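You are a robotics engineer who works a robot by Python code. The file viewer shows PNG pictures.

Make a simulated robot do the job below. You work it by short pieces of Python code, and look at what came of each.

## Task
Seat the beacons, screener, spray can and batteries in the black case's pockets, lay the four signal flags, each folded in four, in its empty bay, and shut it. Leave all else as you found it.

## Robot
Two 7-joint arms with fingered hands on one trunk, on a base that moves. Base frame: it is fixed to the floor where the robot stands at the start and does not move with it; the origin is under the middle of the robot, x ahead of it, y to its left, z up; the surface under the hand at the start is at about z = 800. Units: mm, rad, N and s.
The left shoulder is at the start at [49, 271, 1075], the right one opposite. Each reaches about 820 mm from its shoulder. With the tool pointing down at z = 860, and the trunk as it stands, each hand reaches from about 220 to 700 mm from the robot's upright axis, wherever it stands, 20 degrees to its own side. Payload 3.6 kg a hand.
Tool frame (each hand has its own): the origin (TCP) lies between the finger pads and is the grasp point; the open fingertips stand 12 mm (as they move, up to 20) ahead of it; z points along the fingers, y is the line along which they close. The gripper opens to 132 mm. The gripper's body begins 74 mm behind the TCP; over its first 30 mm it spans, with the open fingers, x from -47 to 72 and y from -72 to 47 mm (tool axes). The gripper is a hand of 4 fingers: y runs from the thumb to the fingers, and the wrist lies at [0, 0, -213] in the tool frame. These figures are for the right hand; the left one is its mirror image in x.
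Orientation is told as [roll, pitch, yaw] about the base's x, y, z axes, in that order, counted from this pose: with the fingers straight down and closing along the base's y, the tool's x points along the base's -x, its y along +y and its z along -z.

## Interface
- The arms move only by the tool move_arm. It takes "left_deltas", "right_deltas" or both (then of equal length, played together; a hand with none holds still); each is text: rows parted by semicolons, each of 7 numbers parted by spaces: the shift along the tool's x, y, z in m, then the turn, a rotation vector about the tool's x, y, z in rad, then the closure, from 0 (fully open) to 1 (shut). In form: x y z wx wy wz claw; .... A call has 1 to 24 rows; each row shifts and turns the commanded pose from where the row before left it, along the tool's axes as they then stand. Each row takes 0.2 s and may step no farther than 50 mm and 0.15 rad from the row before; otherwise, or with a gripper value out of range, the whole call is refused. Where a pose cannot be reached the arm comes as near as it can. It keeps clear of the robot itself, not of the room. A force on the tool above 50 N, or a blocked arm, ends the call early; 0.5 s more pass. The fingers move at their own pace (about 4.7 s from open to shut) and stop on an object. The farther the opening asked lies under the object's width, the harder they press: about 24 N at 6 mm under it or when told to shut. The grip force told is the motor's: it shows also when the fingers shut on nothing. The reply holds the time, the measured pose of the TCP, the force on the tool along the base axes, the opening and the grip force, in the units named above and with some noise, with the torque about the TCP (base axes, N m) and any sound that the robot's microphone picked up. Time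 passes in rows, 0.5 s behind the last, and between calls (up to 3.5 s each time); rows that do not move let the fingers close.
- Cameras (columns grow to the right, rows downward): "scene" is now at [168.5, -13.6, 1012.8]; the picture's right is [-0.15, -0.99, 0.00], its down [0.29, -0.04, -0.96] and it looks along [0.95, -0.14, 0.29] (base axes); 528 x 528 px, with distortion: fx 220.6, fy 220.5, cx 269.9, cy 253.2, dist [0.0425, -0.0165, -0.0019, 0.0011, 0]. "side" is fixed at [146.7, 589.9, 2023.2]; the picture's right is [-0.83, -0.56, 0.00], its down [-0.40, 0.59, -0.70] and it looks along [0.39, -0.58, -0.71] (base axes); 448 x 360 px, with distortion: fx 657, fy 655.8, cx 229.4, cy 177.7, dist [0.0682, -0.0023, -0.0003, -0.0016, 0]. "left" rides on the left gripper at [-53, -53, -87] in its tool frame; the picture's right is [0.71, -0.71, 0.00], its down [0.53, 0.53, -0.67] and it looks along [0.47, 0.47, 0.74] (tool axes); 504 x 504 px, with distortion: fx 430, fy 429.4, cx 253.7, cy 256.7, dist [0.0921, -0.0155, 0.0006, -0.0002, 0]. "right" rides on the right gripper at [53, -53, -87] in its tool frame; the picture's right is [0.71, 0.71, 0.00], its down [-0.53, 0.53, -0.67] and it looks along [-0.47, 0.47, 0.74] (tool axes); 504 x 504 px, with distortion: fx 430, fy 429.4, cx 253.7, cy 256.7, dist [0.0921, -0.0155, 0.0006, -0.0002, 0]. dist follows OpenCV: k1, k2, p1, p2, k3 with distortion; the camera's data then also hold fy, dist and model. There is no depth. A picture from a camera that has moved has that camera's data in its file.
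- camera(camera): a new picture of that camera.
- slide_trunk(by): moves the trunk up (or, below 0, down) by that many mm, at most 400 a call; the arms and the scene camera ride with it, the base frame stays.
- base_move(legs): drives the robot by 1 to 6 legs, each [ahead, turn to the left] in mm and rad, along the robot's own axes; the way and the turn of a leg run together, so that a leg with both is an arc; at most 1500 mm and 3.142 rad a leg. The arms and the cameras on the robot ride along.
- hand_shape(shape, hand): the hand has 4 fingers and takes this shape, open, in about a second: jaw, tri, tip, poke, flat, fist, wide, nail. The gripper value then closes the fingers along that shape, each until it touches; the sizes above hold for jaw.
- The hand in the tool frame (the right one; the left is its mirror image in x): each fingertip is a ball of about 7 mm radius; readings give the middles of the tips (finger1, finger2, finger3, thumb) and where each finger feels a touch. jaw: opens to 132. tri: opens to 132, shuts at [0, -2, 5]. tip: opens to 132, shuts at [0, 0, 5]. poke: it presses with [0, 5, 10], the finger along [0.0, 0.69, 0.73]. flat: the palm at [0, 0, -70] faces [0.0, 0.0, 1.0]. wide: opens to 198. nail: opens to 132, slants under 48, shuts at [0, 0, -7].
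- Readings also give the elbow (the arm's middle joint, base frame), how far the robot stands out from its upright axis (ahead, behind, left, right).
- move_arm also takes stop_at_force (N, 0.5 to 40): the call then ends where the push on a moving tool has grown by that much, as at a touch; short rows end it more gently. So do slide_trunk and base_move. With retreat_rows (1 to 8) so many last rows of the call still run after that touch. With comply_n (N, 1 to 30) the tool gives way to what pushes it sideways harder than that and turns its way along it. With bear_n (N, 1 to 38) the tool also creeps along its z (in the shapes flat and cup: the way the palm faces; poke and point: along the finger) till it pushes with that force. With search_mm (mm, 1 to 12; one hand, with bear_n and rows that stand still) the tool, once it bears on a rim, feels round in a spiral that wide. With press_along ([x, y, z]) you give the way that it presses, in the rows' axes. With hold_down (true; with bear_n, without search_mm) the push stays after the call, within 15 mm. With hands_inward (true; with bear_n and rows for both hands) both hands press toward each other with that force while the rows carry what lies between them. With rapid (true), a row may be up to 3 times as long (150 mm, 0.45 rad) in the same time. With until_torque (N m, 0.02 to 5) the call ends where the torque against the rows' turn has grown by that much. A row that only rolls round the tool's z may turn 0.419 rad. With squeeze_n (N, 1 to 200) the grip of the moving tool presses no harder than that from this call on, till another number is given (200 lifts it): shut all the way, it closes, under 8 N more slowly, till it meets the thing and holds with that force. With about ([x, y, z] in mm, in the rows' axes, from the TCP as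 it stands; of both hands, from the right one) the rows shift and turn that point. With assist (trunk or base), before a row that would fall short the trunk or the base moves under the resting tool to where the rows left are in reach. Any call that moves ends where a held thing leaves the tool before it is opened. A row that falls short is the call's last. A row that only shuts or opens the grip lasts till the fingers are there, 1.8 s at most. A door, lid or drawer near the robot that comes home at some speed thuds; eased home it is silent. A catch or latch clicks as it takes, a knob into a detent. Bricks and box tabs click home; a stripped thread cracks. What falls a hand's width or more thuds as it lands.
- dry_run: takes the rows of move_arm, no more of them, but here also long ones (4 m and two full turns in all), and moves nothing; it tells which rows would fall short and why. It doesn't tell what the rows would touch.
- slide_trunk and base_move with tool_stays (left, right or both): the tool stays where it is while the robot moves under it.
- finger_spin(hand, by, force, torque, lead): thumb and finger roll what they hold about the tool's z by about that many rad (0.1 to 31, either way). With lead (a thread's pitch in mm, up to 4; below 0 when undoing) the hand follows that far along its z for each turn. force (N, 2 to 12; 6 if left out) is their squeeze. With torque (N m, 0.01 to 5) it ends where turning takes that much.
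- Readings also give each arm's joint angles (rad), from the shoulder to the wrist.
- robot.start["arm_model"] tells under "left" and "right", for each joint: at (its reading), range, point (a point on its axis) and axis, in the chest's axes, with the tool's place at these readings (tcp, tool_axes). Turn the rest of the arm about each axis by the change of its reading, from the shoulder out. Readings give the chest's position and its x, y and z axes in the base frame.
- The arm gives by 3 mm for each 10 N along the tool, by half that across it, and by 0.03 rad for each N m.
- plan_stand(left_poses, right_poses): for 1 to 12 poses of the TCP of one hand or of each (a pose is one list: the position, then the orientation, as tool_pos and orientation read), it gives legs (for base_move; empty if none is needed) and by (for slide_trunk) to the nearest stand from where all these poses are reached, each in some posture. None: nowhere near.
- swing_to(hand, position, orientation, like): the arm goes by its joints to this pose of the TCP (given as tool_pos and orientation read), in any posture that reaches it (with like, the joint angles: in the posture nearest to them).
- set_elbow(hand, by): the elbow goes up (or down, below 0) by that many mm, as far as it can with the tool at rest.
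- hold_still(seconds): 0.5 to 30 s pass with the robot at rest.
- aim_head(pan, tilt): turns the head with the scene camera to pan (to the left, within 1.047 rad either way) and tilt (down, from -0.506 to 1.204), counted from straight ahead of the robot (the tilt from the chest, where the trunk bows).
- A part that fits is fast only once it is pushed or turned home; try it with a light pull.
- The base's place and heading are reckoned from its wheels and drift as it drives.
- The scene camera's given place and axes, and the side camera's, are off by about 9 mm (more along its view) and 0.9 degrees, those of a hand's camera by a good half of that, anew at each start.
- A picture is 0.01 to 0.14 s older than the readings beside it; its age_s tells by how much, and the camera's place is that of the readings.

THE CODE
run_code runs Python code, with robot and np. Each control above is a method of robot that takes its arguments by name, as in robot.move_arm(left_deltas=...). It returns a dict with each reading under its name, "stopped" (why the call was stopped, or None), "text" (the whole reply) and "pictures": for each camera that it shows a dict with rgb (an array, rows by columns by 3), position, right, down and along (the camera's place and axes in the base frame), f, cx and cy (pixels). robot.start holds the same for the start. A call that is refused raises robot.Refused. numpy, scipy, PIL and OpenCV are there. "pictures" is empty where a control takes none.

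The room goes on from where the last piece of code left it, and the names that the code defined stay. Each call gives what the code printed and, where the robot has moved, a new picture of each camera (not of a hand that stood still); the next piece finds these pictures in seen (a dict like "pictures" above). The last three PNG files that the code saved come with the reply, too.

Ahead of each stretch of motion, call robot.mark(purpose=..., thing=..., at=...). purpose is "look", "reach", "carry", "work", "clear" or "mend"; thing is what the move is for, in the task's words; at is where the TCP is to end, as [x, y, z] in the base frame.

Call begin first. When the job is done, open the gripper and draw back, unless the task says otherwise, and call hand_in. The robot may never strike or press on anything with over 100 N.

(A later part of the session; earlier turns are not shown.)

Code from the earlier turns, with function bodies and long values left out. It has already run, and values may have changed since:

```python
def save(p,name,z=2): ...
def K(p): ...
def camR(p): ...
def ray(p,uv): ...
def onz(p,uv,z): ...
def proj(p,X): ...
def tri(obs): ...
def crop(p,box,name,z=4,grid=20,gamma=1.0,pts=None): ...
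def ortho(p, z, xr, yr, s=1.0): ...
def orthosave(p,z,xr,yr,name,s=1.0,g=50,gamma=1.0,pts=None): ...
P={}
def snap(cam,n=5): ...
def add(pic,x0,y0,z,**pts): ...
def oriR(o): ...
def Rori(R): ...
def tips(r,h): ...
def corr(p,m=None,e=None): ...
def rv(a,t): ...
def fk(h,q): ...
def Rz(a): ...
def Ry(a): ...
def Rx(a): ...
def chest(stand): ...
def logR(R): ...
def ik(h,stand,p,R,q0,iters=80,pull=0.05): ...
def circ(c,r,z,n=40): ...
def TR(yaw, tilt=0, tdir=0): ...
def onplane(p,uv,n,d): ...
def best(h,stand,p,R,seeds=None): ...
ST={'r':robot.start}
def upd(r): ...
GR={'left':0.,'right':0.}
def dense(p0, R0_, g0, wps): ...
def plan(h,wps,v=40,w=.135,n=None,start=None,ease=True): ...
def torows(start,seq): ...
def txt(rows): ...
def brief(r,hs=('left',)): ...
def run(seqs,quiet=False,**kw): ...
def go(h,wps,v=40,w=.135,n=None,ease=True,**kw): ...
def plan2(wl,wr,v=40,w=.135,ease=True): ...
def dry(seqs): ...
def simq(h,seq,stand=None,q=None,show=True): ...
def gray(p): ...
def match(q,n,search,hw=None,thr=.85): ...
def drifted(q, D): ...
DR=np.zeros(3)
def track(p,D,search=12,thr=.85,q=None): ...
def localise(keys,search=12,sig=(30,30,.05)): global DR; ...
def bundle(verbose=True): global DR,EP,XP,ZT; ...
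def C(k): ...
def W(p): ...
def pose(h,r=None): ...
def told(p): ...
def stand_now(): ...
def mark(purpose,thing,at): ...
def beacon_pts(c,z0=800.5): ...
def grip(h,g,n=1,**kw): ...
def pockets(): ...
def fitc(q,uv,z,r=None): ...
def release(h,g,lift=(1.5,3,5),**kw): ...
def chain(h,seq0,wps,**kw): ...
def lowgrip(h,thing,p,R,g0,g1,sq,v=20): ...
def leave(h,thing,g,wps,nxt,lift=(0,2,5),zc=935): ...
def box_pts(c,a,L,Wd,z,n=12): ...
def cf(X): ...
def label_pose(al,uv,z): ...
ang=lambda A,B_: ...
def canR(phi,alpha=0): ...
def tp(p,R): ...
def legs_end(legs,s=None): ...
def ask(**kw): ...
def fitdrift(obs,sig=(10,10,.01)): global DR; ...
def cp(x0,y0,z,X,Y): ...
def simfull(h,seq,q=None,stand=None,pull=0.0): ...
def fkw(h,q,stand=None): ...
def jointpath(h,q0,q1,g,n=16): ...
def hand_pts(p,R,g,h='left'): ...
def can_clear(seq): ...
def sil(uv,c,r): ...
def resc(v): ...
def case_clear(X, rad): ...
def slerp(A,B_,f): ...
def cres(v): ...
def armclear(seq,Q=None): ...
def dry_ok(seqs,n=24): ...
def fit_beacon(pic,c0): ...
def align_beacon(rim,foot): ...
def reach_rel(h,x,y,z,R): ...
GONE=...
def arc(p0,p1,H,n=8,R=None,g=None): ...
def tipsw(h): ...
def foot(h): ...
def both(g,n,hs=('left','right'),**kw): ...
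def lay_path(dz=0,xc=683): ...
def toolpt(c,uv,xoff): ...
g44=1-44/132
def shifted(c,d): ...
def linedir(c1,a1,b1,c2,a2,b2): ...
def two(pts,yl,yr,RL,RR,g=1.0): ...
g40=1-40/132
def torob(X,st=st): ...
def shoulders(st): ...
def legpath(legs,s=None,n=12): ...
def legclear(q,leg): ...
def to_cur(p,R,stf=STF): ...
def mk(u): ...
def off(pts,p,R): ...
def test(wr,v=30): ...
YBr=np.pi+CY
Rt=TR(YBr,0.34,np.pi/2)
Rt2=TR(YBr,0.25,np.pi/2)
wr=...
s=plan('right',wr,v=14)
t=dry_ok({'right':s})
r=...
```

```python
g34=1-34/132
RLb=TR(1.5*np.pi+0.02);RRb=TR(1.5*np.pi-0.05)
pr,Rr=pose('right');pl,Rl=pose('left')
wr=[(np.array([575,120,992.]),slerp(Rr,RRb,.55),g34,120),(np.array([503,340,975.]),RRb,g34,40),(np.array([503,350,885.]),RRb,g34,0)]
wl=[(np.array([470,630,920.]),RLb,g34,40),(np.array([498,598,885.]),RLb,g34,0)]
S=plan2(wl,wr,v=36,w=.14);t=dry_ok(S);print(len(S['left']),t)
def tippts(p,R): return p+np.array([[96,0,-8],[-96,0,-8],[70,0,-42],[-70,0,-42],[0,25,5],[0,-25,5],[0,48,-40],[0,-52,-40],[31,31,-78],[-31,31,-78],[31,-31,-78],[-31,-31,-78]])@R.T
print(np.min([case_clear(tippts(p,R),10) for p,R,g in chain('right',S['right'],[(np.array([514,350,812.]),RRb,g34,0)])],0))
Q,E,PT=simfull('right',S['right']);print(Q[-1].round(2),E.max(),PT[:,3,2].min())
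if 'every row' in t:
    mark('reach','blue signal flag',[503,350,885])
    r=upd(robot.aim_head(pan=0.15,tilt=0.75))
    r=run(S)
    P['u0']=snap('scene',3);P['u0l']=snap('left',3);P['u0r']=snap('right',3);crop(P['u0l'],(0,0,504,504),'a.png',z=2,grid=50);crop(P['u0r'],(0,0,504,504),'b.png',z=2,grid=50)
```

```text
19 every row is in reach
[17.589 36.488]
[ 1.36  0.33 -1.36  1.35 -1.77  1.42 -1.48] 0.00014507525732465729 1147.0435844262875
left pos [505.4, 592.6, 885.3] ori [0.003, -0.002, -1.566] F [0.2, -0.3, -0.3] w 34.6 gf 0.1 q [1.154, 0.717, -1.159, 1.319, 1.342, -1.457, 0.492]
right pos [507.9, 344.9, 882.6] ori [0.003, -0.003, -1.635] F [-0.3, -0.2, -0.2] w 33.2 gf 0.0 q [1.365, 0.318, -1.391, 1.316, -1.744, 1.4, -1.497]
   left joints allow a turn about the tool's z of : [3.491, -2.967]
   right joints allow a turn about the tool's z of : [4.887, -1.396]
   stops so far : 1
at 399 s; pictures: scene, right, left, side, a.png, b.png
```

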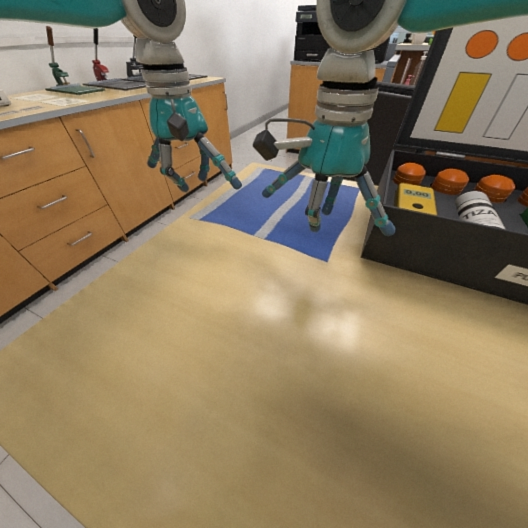

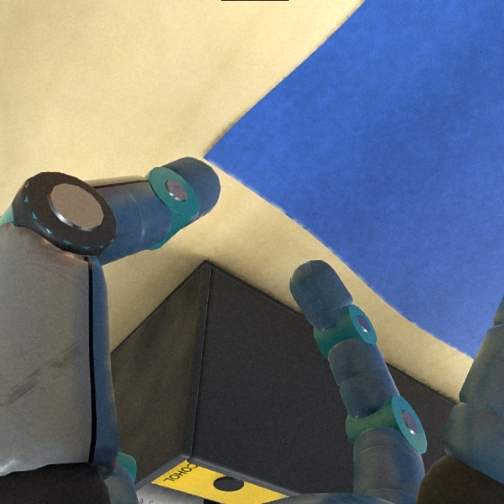

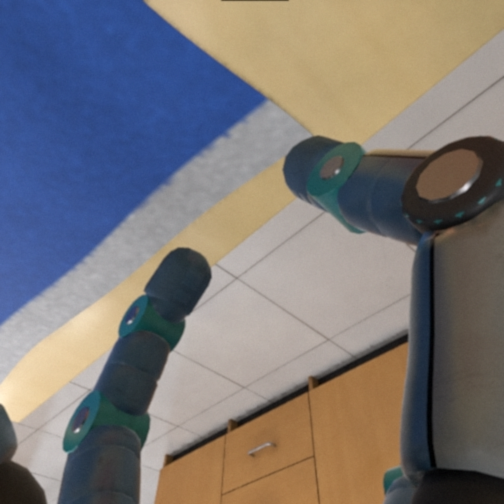

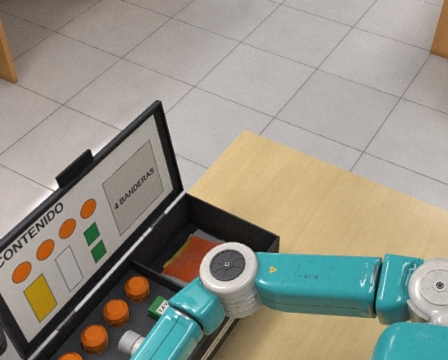

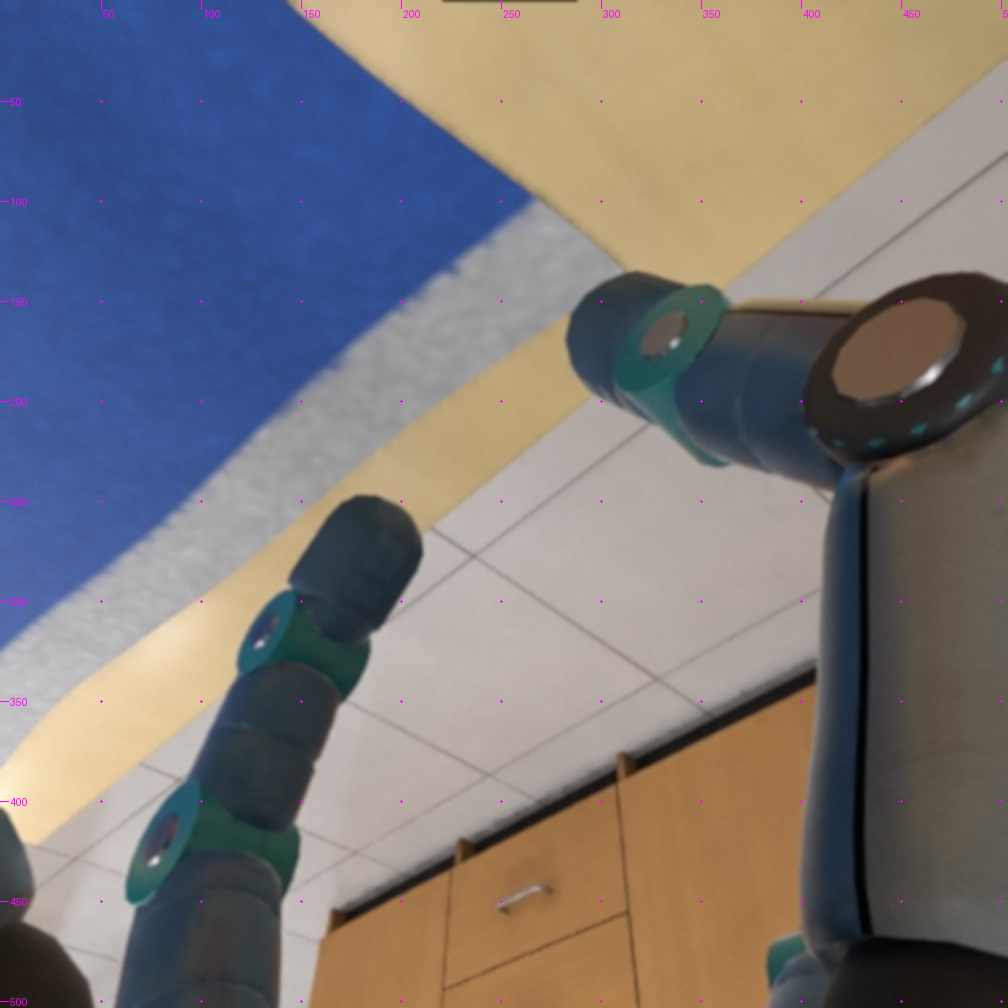

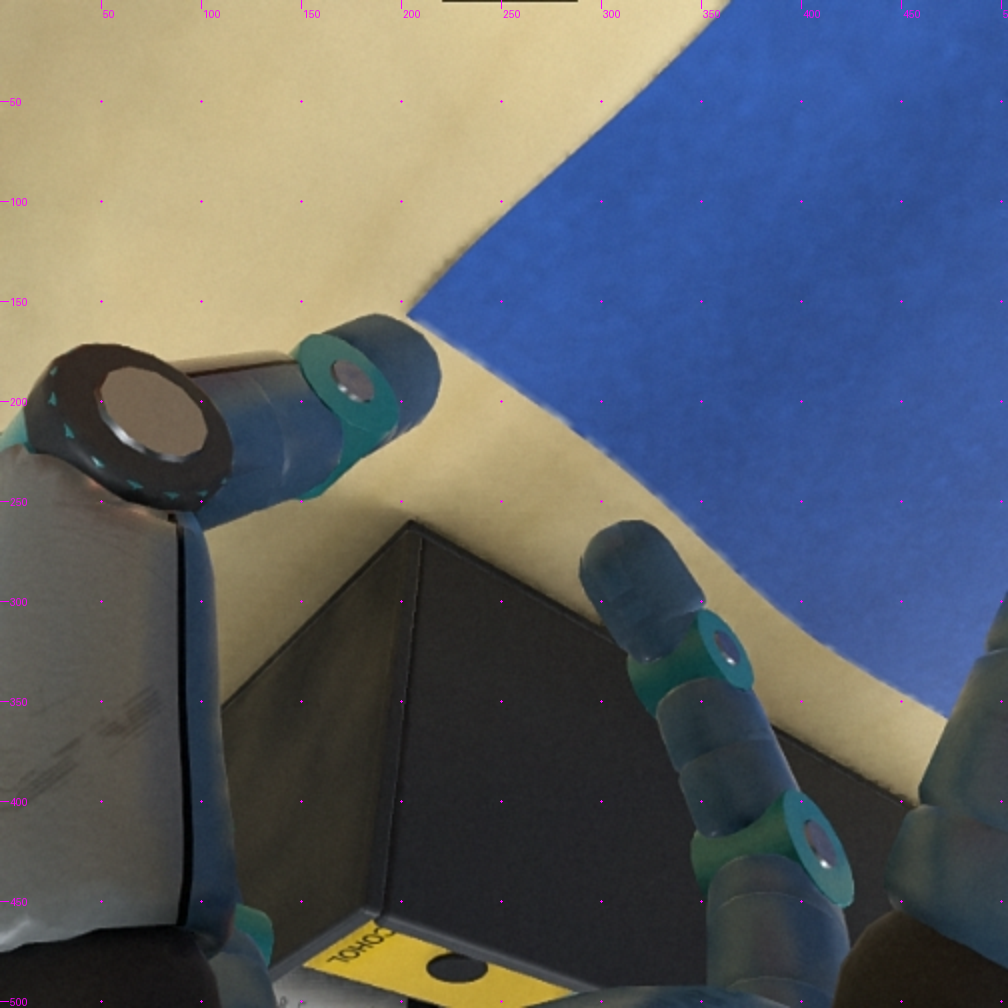

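```python
cl_,cr_=W('u0l'),W('u0r')
print('L',[onz(cl_,uv,803).round(1) for uv in[(267,99),(312,135),(215,60),(145,2)]])
print('R',[onz(cr_,uv,803).round(1) for uv in[(203,157),(250,110),(300,63)]],'case corner',onz(cr_,(205,260),800.5).round(0))
print('S',[onz(W('u0'),uv,803).round(1) for uv in[(328,261),(190,216)]])
```

```text
L [array([490.1, 600.8, 803. ]), array([486.7, 625.5, 803. ]), array([494.4, 576.4, 803. ]), array([498.3, 547.4, 803. ])]
R [array([497.3, 324.9, 803. ]), array([498.6, 354.8, 803. ]), array([500.7, 380.8, 803. ])] case corner [537. 274. 800.]
S [array([500.9, 321.6, 803. ]), array([493.8, 621.9, 803. ])]
at 399 s; pictures: none, as the robot has not moved
```

```python
tl=np.array([505,600,816.]);trr=np.array([513,352,816.]);RLb=TR(1.5*np.pi+0.08)
S=plan2([(tl+[0,0,18],RLb,g34,10),(tl,RLb,g34,0)],[(trr+[0,0,18],RRb,g34,10),(trr,RRb,g34,0)],v=16)
t=dry_ok(S);print(t)
mark('reach','blue signal flag',trr)
r=run(S,quiet=True)
r=both(g34,4,bear_n=5)
P['u1l']=snap('left',1);P['u1r']=snap('right',1)
mark('work','blue signal flag',trr)
r=both(1.0,2,bear_n=5)
GONE.update(['bluNR','bluNL'])
P['u2']=snap('scene',2);P['u2l']=snap('left',2);P['u2r']=snap('right',2);save(P['u1l'],'a.png',z=1);save(P['u1r'],'b.png',z=1);crop(P['u2'],(160,150,380,300),'c.png',z=5)
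```

```text
every row is in reach
left pos [512.0, 595.5, 810.6] ori [0.001, 0.002, -1.508] F [0.7, 0.4, 5.7] w 35.0 gf 0.2 q [1.073, 0.597, -1.19, 1.114, 1.267, -1.337, 0.454]
right pos [516.7, 347.2, 810.8] ori [0.002, 0.003, -1.635] F [0.4, -0.1, 5.0] w 33.6 gf 0.1 q [1.269, 0.225, -1.454, 1.119, -1.799, 1.278, -1.6]
   left_mean force : [0.38, -0.01, 2.01]
   left_touch : [None, None, None, [2.2, -25.2, 12.7]]
   right_mean force : [0.2, -0.3, 2.03]
   right_touch : [None, None, None, [-0.5, -25.3, 12.6]]
   left joints allow a turn about the tool's z of : [3.491, -2.618]
   right joints allow a turn about the tool's z of : [5.061, -1.396]
   stops so far : 1
[[[-96.0, 0.6, -9.8], [0.2, 23.2, 4.4], [96.4, 0.3, -8.9], [0.8, -23.9, 4.7]], [[95.9, 0.4, -9.2], [0.0, 24.2, 5.0], [-91.5, -0.2, -5.9], [-0.3, -23.5, 4.7]]]
left pos [511.9, 594.5, 811.5] ori [0.001, 0.0, -1.51] F [1.4, -0.9, 5.0] w 0.0 gf 24.4 q [1.073, 0.6, -1.189, 1.121, 1.267, -1.339, 0.456]
right pos [515.6, 347.3, 811.8] ori [-0.001, 0.004, -1.634] F [-1.0, 0.2, 4.4] w 0.0 gf 24.1 q [1.269, 0.227, -1.452, 1.126, -1.798, 1.279, -1.597]
   left_mean force : [1.13, -0.71, 4.93]
   right_mean force : [-1.05, 0.2, 4.57]
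   left joints allow a turn about the tool's z of : [3.491, -2.618]
   right joints allow a turn about the tool's z of : [5.061, -1.396]
   stops so far : 1
[[[-82.8, -0.3, 1.0], [0.4, 8.5, 5.8], [84.7, 0.1, 0.0], [-0.1, -5.5, 6.1]], [[84.6, -0.4, -0.3], [0.5, 9.6, 6.0], [-84.5, 0.0, -1.0], [0.4, -4.1, 6.4]]]
at 404 s; pictures: scene, right, left, side, a.png, b.png, c.png
```

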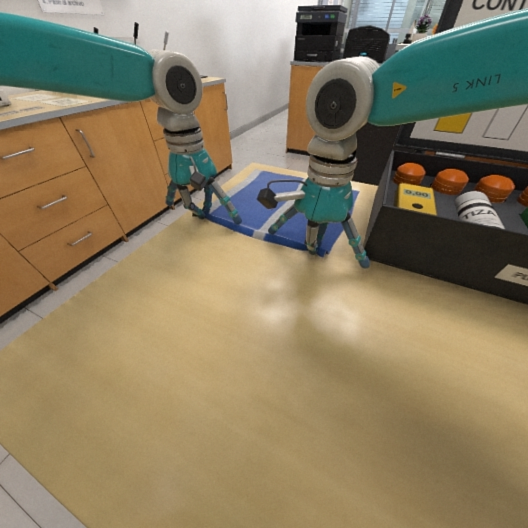

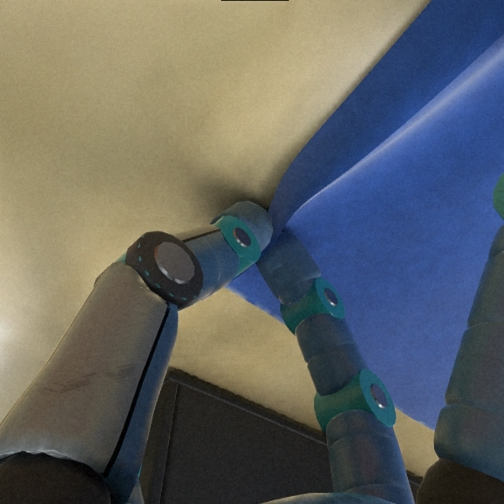

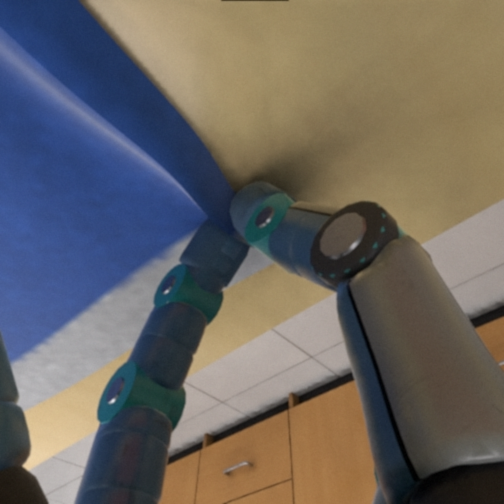

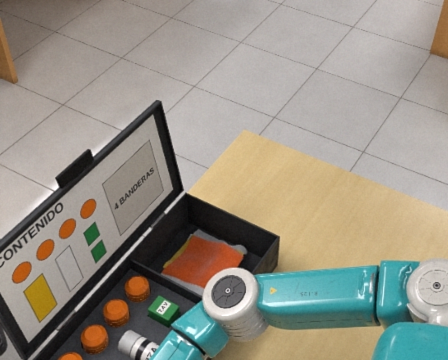

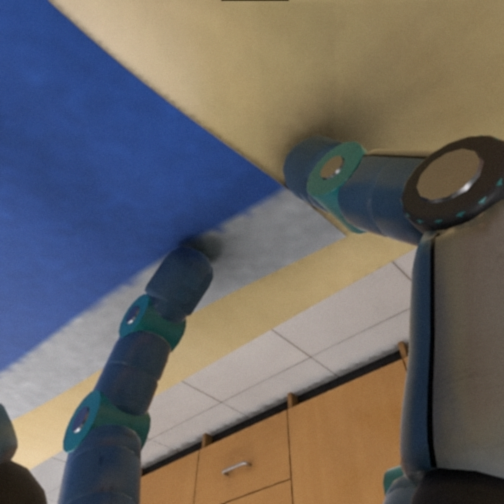

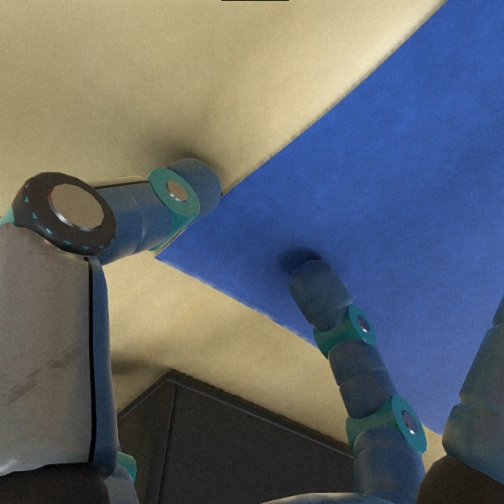

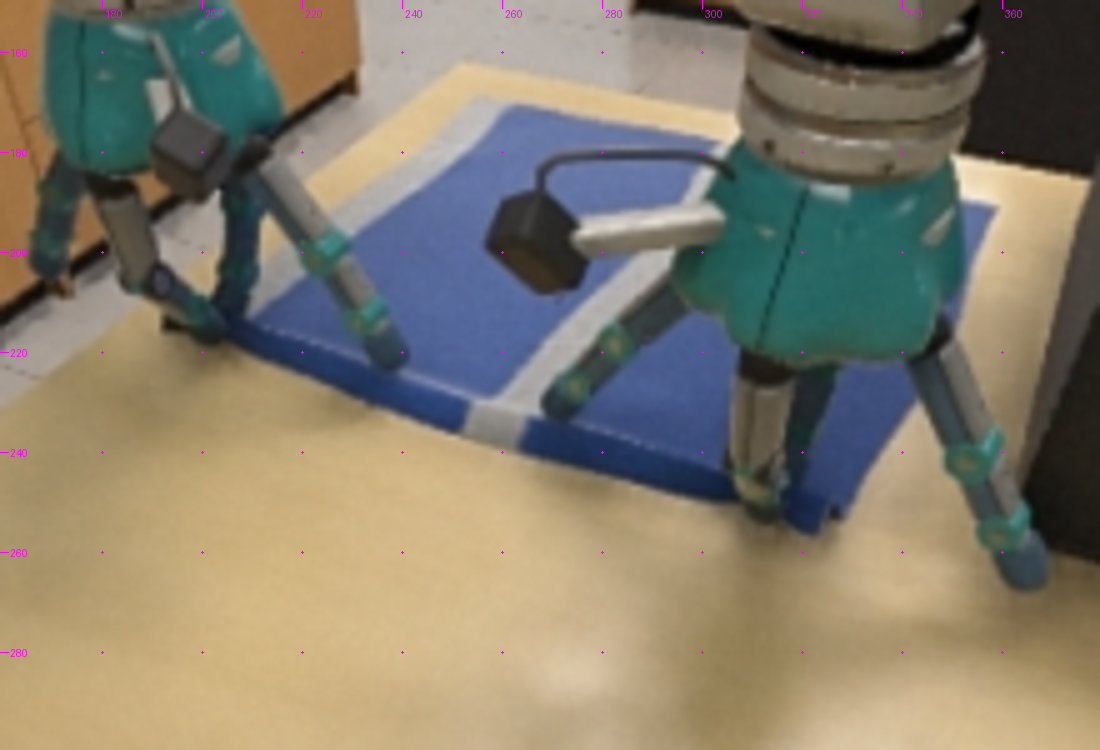

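```python
pl0=pose('left')[0];pr0=pose('right')[0]
def offw(pts,p,R): return [(np.array([p[0]+dx,p[1]+dy,z]),R,1.0,b) for dx,dy,z,b in pts]
RLc=TR(1.5*np.pi+0.03);RRc=TR(1.5*np.pi+0.03)
pts=[(-22,-8,850,20),(-110,-42,905,50),(-160,-45,962,0)]
S=plan2(offw(pts,pl0,RLc),offw(pts,pr0,RRc),v=16);t=dry_ok(S);print(len(S['left']),t)
if 'every row' in t:
    mark('work','blue signal flag',S['right'][-1][0])
    r=run(S)
    P['u3']=snap('scene',2);P['u3l']=snap('left',2);P['u3r']=snap('right',2);save(P['u3'],'a.png')
```

```text
16 every row is in reach
left pos [351.2, 551.2, 960.1] ori [0.0, 0.0, -1.543] F [0.6, -0.5, -0.5] w 0.0 gf 23.5 q [1.072, 1.054, -1.047, 2.133, 1.424, -1.604, 0.977]
right pos [355.7, 305.2, 960.9] ori [-0.007, -0.005, -1.557] F [-0.1, 0.2, -0.4] w 0.0 gf 24.6 q [1.454, 0.4, -1.339, 1.963, -1.682, 1.534, -1.004]
   left joints allow a turn about the tool's z of : [3.84, -2.094]
   right joints allow a turn about the tool's z of : [4.014, -1.92]
   stops so far : 1
at 408 s; pictures: scene, right, left, side, a.png
```

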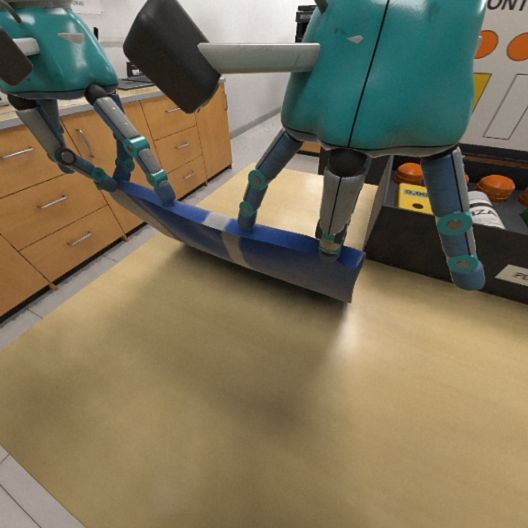

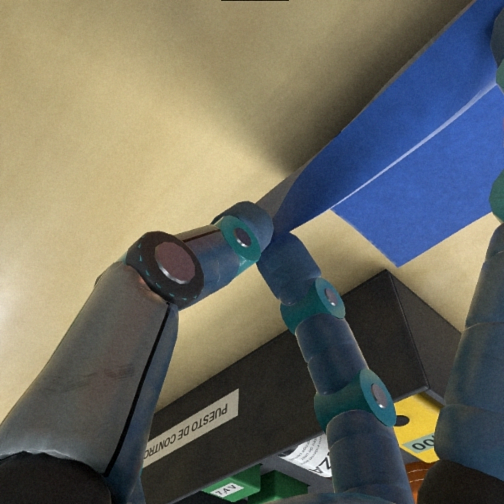

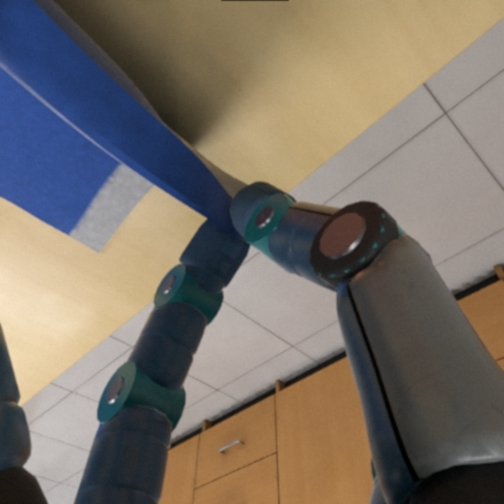

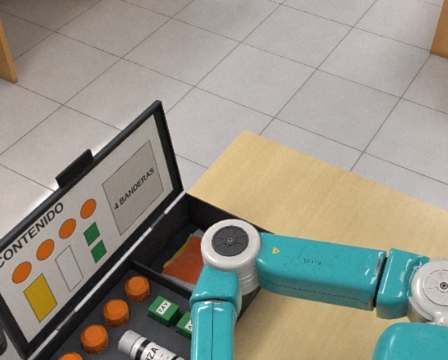

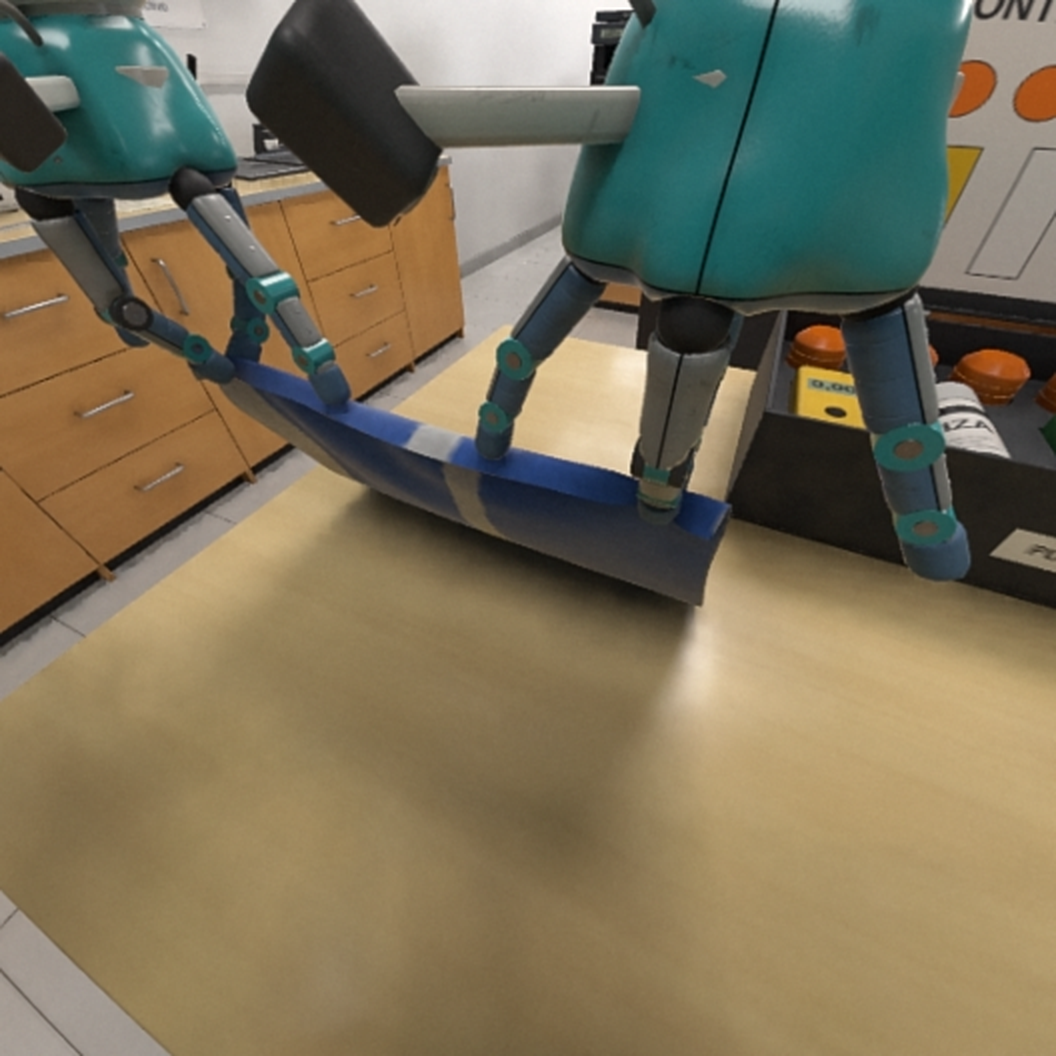

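```python
fl=onz(W('u3l'),(100,251),803);fr=onz(W('u3r'),(397,266),803);print(fl.round(0),fr.round(0),np.linalg.norm(fl-fr),onz(W('u3r'),(385,269),800.5).round(0))
print(onz(W('u3l'),(152,187),803).round(0),onz(W('u3r'),(333,210),803).round(0),pose('left')[0],pose('right')[0])
```

```text
[524. 584. 803.] [540. 285. 803.] 298.6867438634113 [539. 276. 800.]
[450. 574. 803.] [462. 281. 803.] [344.845 554.119 960.1  ] [352.624 308.201 960.9  ]
at 408 s; pictures: none, as the robot has not moved
```

```python
print(dry_ok({'right':plan('right',[(np.array([500,312,860.]),RRc,1,0),(np.array([459,432,858.]),TR(np.pi+.05),1,0),(np.array([459,432,811.]),TR(np.pi+.05),1,0),(np.array([459,420,975.]),TR(np.pi+.05),1,0)],v=40)}))
yw=np.arctan2(fr[0]-fl[0],fl[1]-fr[1]);ux=np.array([np.cos(yw),np.sin(yw),0]);uy=np.array([-np.sin(yw),np.cos(yw),0]);print(yw)
el=fl-38*ux-25*uy;er=el-246.5*uy;print(el.round(0),er.round(0),(fr-38*ux+28*uy).round(0))
RLc=TR(1.5*np.pi+yw);RRc=TR(1.5*np.pi+yw-.03)
pts=[(-122,0,938,25),(-72,0,905,40),(-20,0,860,20),(0,0,831,0)]
S=plan2(off(pts,el,RLc),off(pts,er,RRc),v=16);t=dry_ok(S);print(t)
if 'every row' in t:
    mark('work','blue signal flag',S['right'][-1][0])
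    r=run(S)
    P['u4']=snap('scene',3);P['u4l']=snap('left',2);P['u4r']=snap('right',2);orthosave(W('u4'),806,(300,620),(220,640),'a.png',s=2.3,g=50)
```

```text
every row is in reach
0.05223983501758521
[487. 557. 803.] [500. 311. 803.] [500. 311. 803.]
every row is in reach
left pos [494.1, 551.0, 830.2] ori [-0.005, 0.0, -1.536] F [0.2, -0.1, -0.5] w 0.0 gf 23.2 q [1.072, 0.614, -1.182, 1.316, 1.237, -1.408, 0.604]
right pos [504.5, 305.4, 831.0] ori [0.007, 0.0, -1.564] F [0.2, -0.1, -0.2] w 0.0 gf 23.9 q [1.274, 0.398, -1.471, 1.414, -1.812, 1.299, -1.539]
   left joints allow a turn about the tool's z of : [3.665, -3.142]
   right joints allow a turn about the tool's z of : [5.061, -1.396]
   stops so far : 1
at 411 s; pictures: scene, right, left, side, a.png
```

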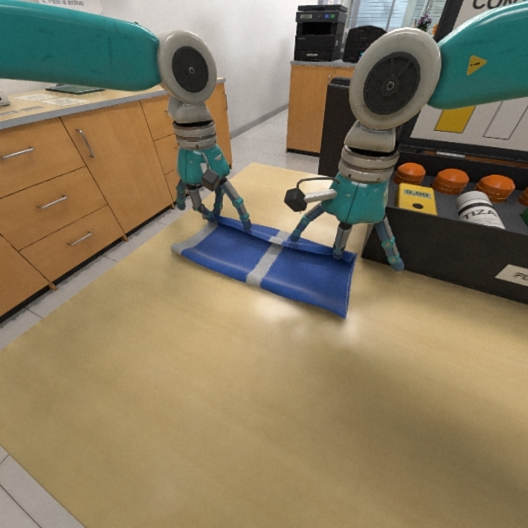

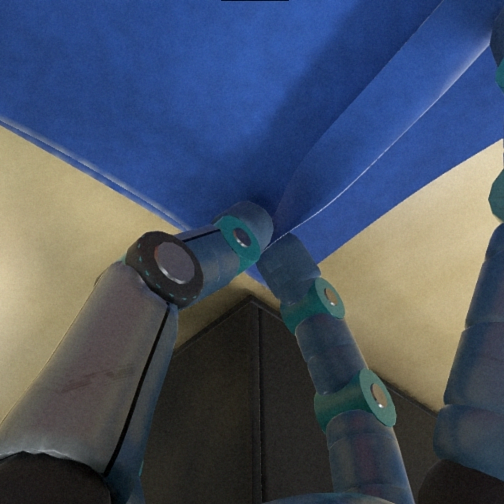

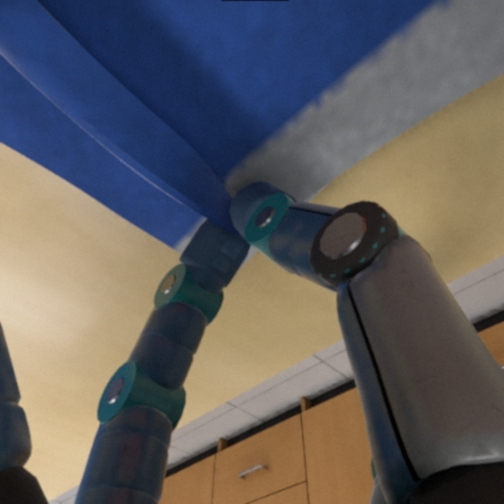

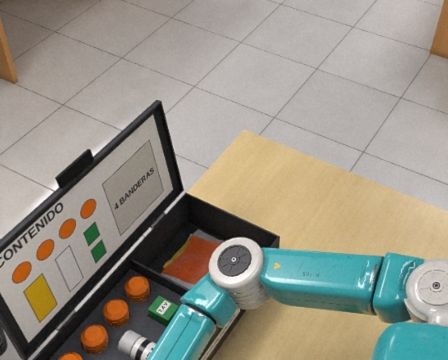

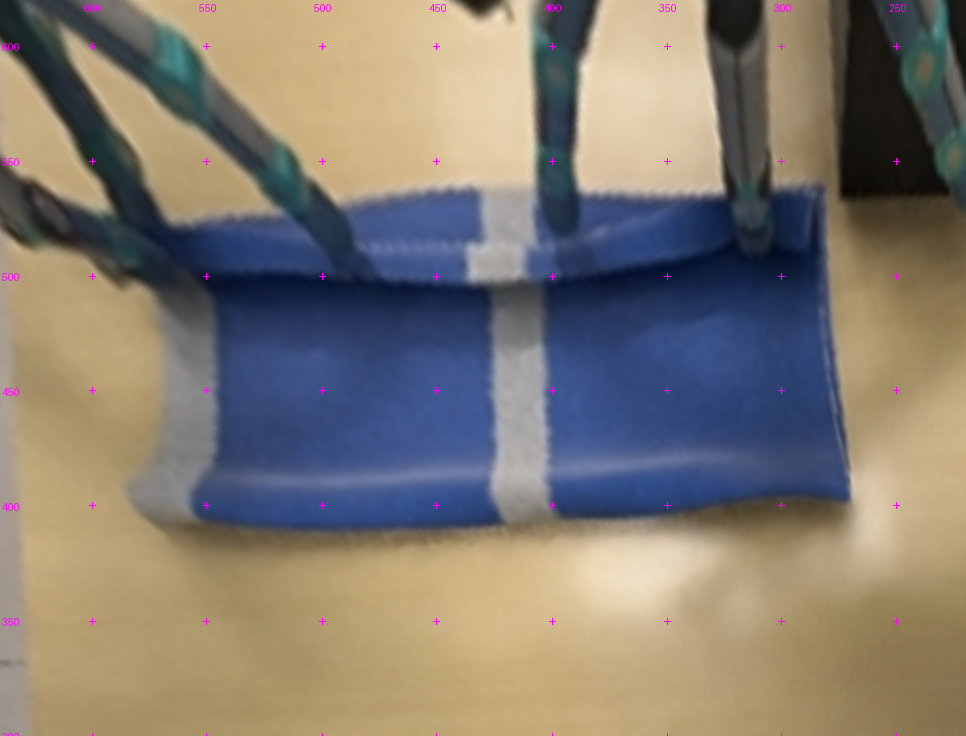

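```python
pl,Rl=pose('left');pr,Rr=pose('right');print(pl.round(0),pr.round(0),GR,ST['r']['left_grip_width'],ST['r']['right_grip_width'])
mark('clear','blue signal flag',pr+[4,0,6])
r=run({'left':[(pl+[.7*i,0,1.0*i],Rl,g44) for i in range(1,7)],'right':[(pr+[.7*i,0,1.0*i],Rr,g44) for i in range(1,7)]})
P['u5']=snap('scene',3);P['u5l']=snap('left',2);P['u5r']=snap('right',2);orthosave(W('u5'),806,(300,620),(220,640),'a.png',s=2.3,g=50)
```

```text
[488. 556. 830.] [501. 310. 831.] {'left': 1.0, 'right': 1.0} 0.0 0.0
left pos [497.9, 551.5, 836.4] ori [-0.004, 0.0, -1.536] F [0.2, -0.3, -0.6] w 43.4 gf 0.0 q [1.084, 0.611, -1.175, 1.306, 1.246, -1.419, 0.597]
right pos [508.7, 305.8, 837.5] ori [0.009, 0.0, -1.565] F [0.1, 0.0, -0.5] w 44.8 gf 0.0 q [1.285, 0.403, -1.464, 1.41, -1.803, 1.306, -1.55]
   left joints allow a turn about the tool's z of : [3.491, -3.142]
   right joints allow a turn about the tool's z of : [5.061, -1.396]
   stops so far : 1
at 413 s; pictures: scene, right, left, side, a.png
```

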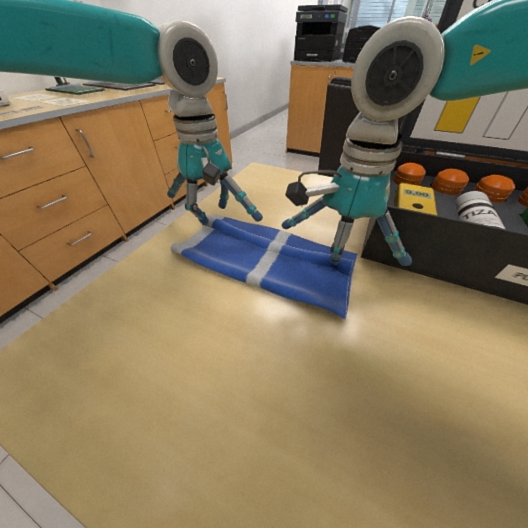

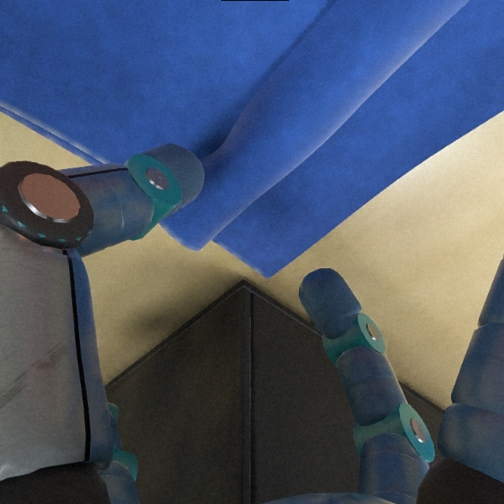

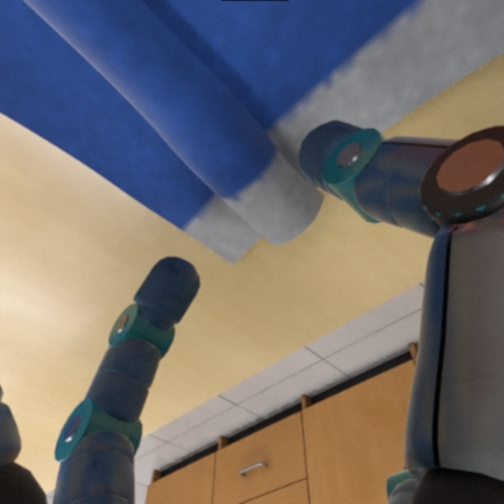

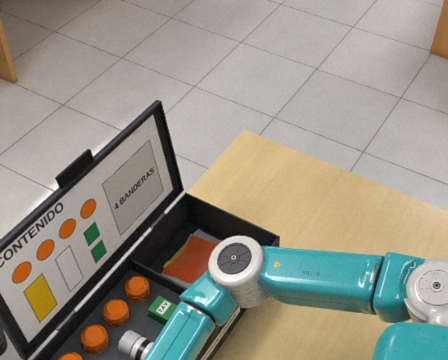

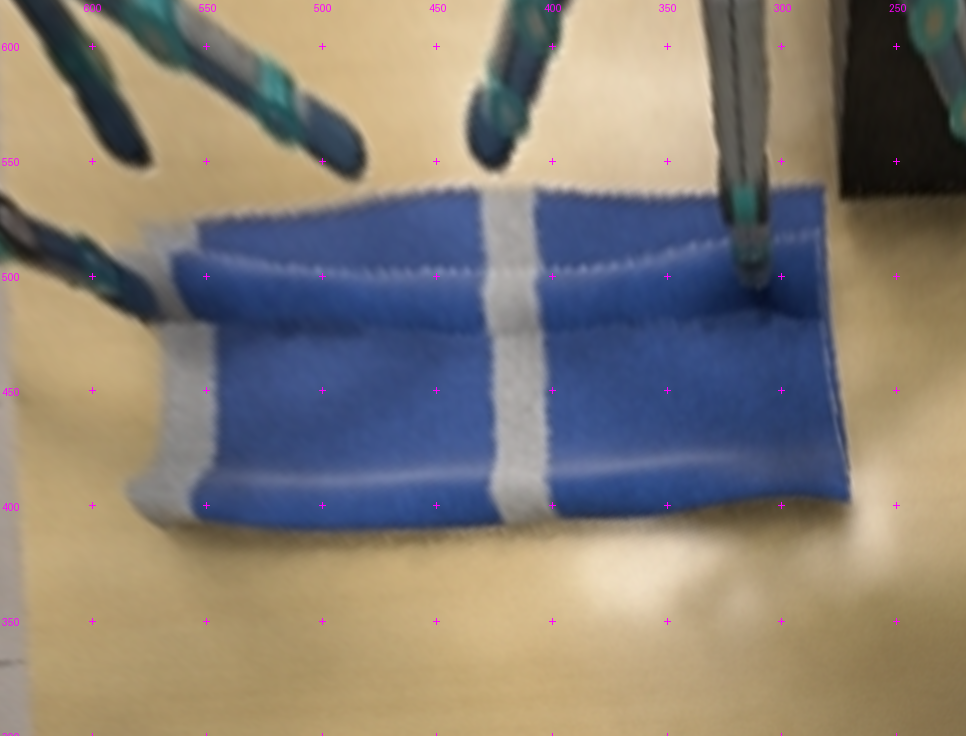

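```python
P['u6']=snap('scene',10);P['u6l']=snap('left',8);P['u6r']=snap('right',8)
crop(P['u6l'],(100,0,400,280),'a.png',z=3,grid=20,gamma=.7);crop(P['u6r'],(100,0,420,290),'b.png',z=3,grid=20,gamma=.7);crop(P['u6'],(165,205,365,325),'c.png',z=6,grid=10,gamma=.7)
print(tipsw('left').round(0),tipsw('right').round(0))
```

```text
[[496. 461. 846.]
 [520. 558. 831.]
 [487. 653. 847.]
 [462. 555. 832.]] [[503. 406. 846.]
 [534. 312. 833.]
 [507. 220. 843.]
 [477. 310. 833.]]
at 413 s; pictures: a.png, b.png, c.png
```

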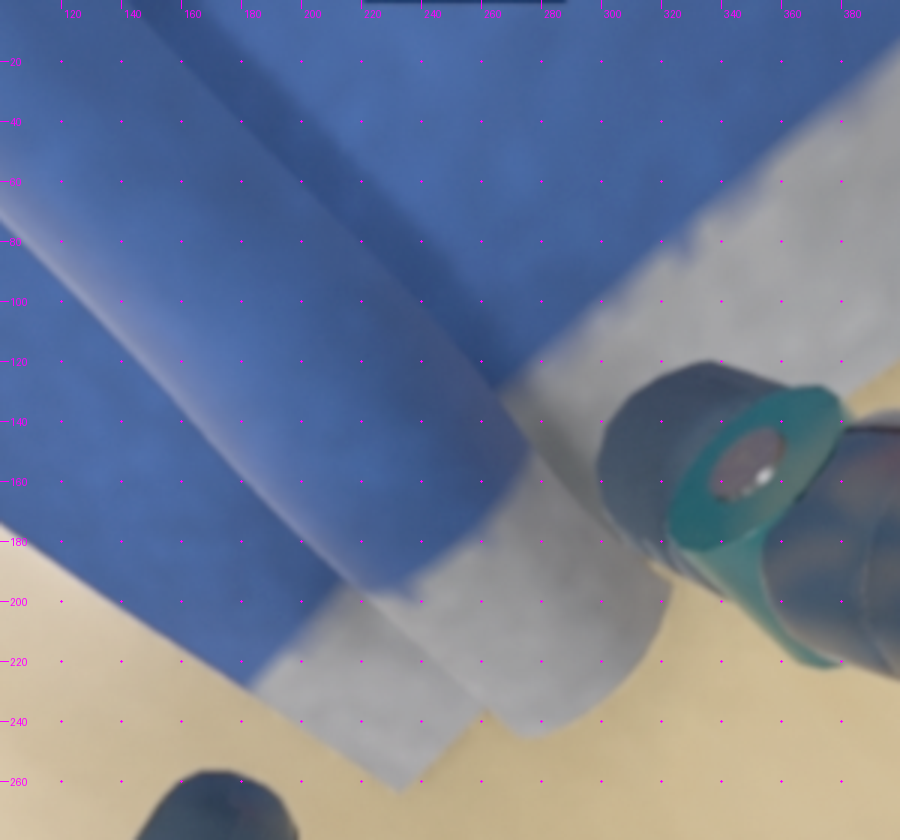

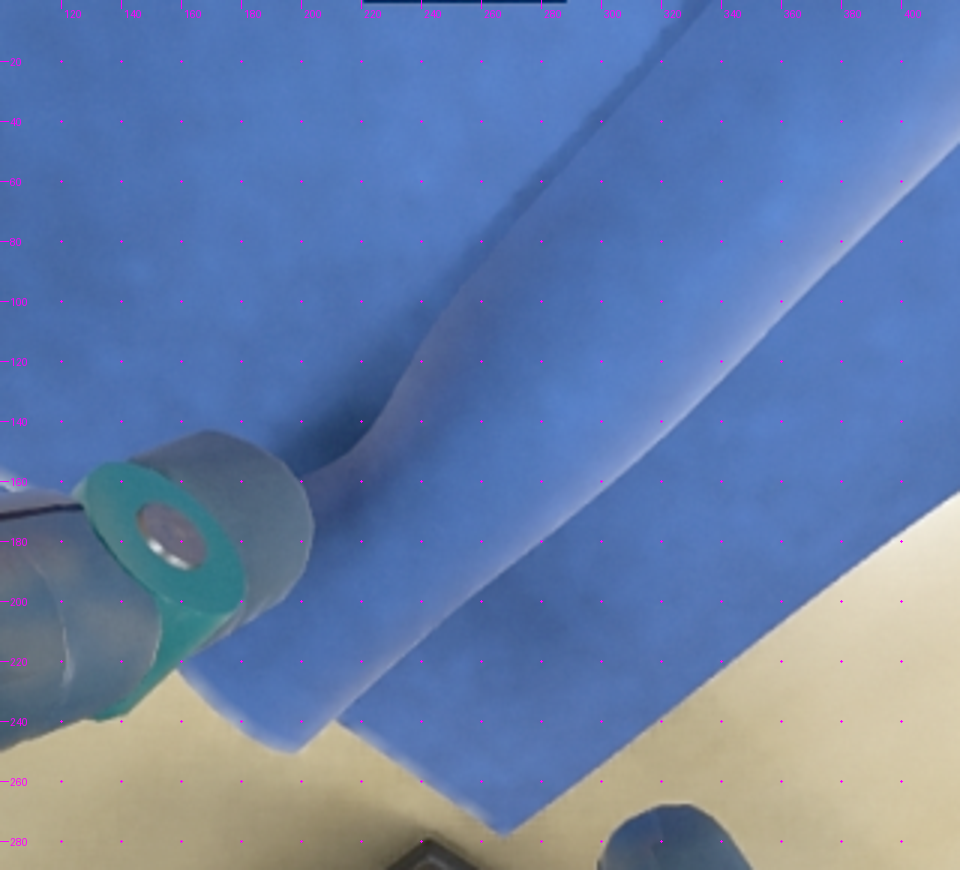

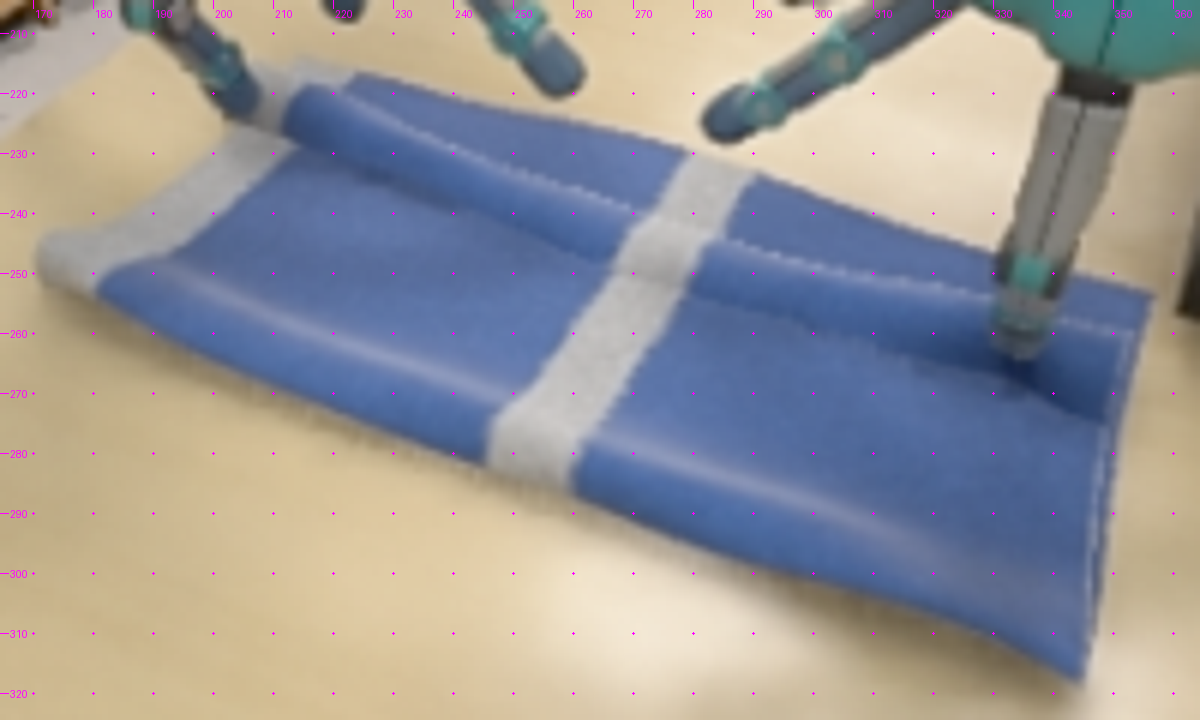

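```python
cs,cl_,cr_=W('u6'),W('u6l'),W('u6r')
print('edge@stripe',tri([(cs,(212,226.5)),(cl_,(276,150))]))
print('top@stripe',tri([(cs,(213.5,229.5)),(cl_,(272,124))]))
print('crest@stripe',tri([(cs,(216,218.5)),(cl_,(232,198))]))
print('bottom corner stripe',tri([(cs,(224,216.5)),(cl_,(183,229))]))
for uv in [(200,160),(222,146),(245,103),(280,60),(330,5)]: print(uv,[onz(cr_,uv,z).round(0).tolist() for z in (807,812,818)])
for uv in [(276,150),(240,100),(200,55),(150,5)]: print(uv,[onz(cl_,uv,z).round(0).tolist() for z in (807,812,818)])
print('far side R',[onz(cr_,(198,250),z).round(0).tolist() for z in (812,820)],'bottom corner R',onz(cr_,(267,277),802).round(0),'case',onz(cr_,(243,280),800.5).round(0))
```

```text
edge@stripe (array([478.365, 553.146, 809.776]), [np.float64(1.9717467410165301), np.float64(1.9717467410164868)])
top@stripe (array([474.89 , 547.417, 806.716]), [np.float64(1.9536477899374112), np.float64(1.9536477899374234)])
crest@stripe (array([495.505, 553.647, 817.929]), [np.float64(1.0307450150928292), np.float64(1.0307450150925193)])
bottom corner stripe (array([525.839, 558.544, 802.843]), [np.float64(1.1571286771327205), np.float64(1.1571286771326361)])
(200, 160) [[485.0, 308.0, 807.0], [484.0, 310.0, 812.0], [482.0, 313.0, 818.0]]
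(222, 146) [[487.0, 316.0, 807.0], [485.0, 318.0, 812.0], [483.0, 321.0, 818.0]]
(245, 103) [[482.0, 331.0, 807.0], [481.0, 332.0, 812.0], [479.0, 334.0, 818.0]]
(280, 60) [[481.0, 346.0, 807.0], [479.0, 347.0, 812.0], [478.0, 348.0, 818.0]]
(330, 5) [[480.0, 363.0, 807.0], [478.0, 363.0, 812.0], [477.0, 363.0, 818.0]]
(276, 150) [[478.0, 556.0, 807.0], [477.0, 554.0, 812.0], [475.0, 551.0, 818.0]]
(240, 100) [[476.0, 538.0, 807.0], [474.0, 536.0, 812.0], [473.0, 534.0, 818.0]]
(200, 55) [[476.0, 522.0, 807.0], [474.0, 521.0, 812.0], [472.0, 520.0, 818.0]]
(150, 5) [[476.0, 507.0, 807.0], [475.0, 507.0, 812.0], [473.0, 506.0, 818.0]]
far side R [[507.0, 282.0, 812.0], [503.0, 288.0, 820.0]] bottom corner R [543. 284. 802.] case [538. 274. 800.]
at 413 s; pictures: none, as the robot has not moved
```

```python
RLs=TR(1.5*np.pi+0.03,0.12,-np.pi/2);RRs=TR(1.5*np.pi-0.33,0.10,np.pi/2-0.33)
th=np.array([0,-29,5.])
def thumbpath(pts,y,R): return [(np.array([x,y,z])-R@th,R,g44,b) for x,z,b in pts]
pl,Rl=pose('left');pr,Rr=pose('right')
wl0=thumbpath([(460,828,5),(465,812.5,0)],552,RLs);wr0=thumbpath([(466,830,5),(469,812.5,0)],346,RRs)
wl1=thumbpath([(473,812.5,3),(485,821,6),(498,831,6),(514,839,0)],552,RLs);wr1=thumbpath([(476,812.5,3),(488,821,6),(500,832,6),(511,842,0)],346,RRs)
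S=plan2(wl0,wr0,v=10,w=.08)
S2={'left':chain('left',S['left'],wl1),'right':chain('right',S['right'],wr1)}
print(len(S['left']),dry_ok(S))
def hp(p,R):
    pts=[[96,0,-8],[-96,0,-8],[80,0,-28],[-80,0,-28],[62,0,-52],[-62,0,-52],[0,29,5],[0,-29,5],[0,48,-40],[0,-53,-40]]+[[42*np.cos(a),42*np.sin(a),-82] for a in np.arange(8)*np.pi/4]
    return p+np.array(pts)@R.T
rr=plan('right',wr1,v=3,start=S['right'][-1][:2])
print([round(case_clear(hp(p,R),10)[0]) for p,R,g in [(pr,Rr,0)]+S['right']+rr[::2]])
print(hp(*S['right'][-1][:2])[:2].round(0),hp(*S['left'][-1][:2])[:2].round(0))
```

```text
8 every row is in reach
[6, 6, 8, 12, 16, 22, 22, 21, 20, 19, 14, 11, 8, 7, 7, 9, 11, 13, 11]
[[527. 426. 835.]
 [465. 245. 816.]] [[491. 650. 814.]
 [497. 459. 837.]]
at 413 s; pictures: scene, side
```

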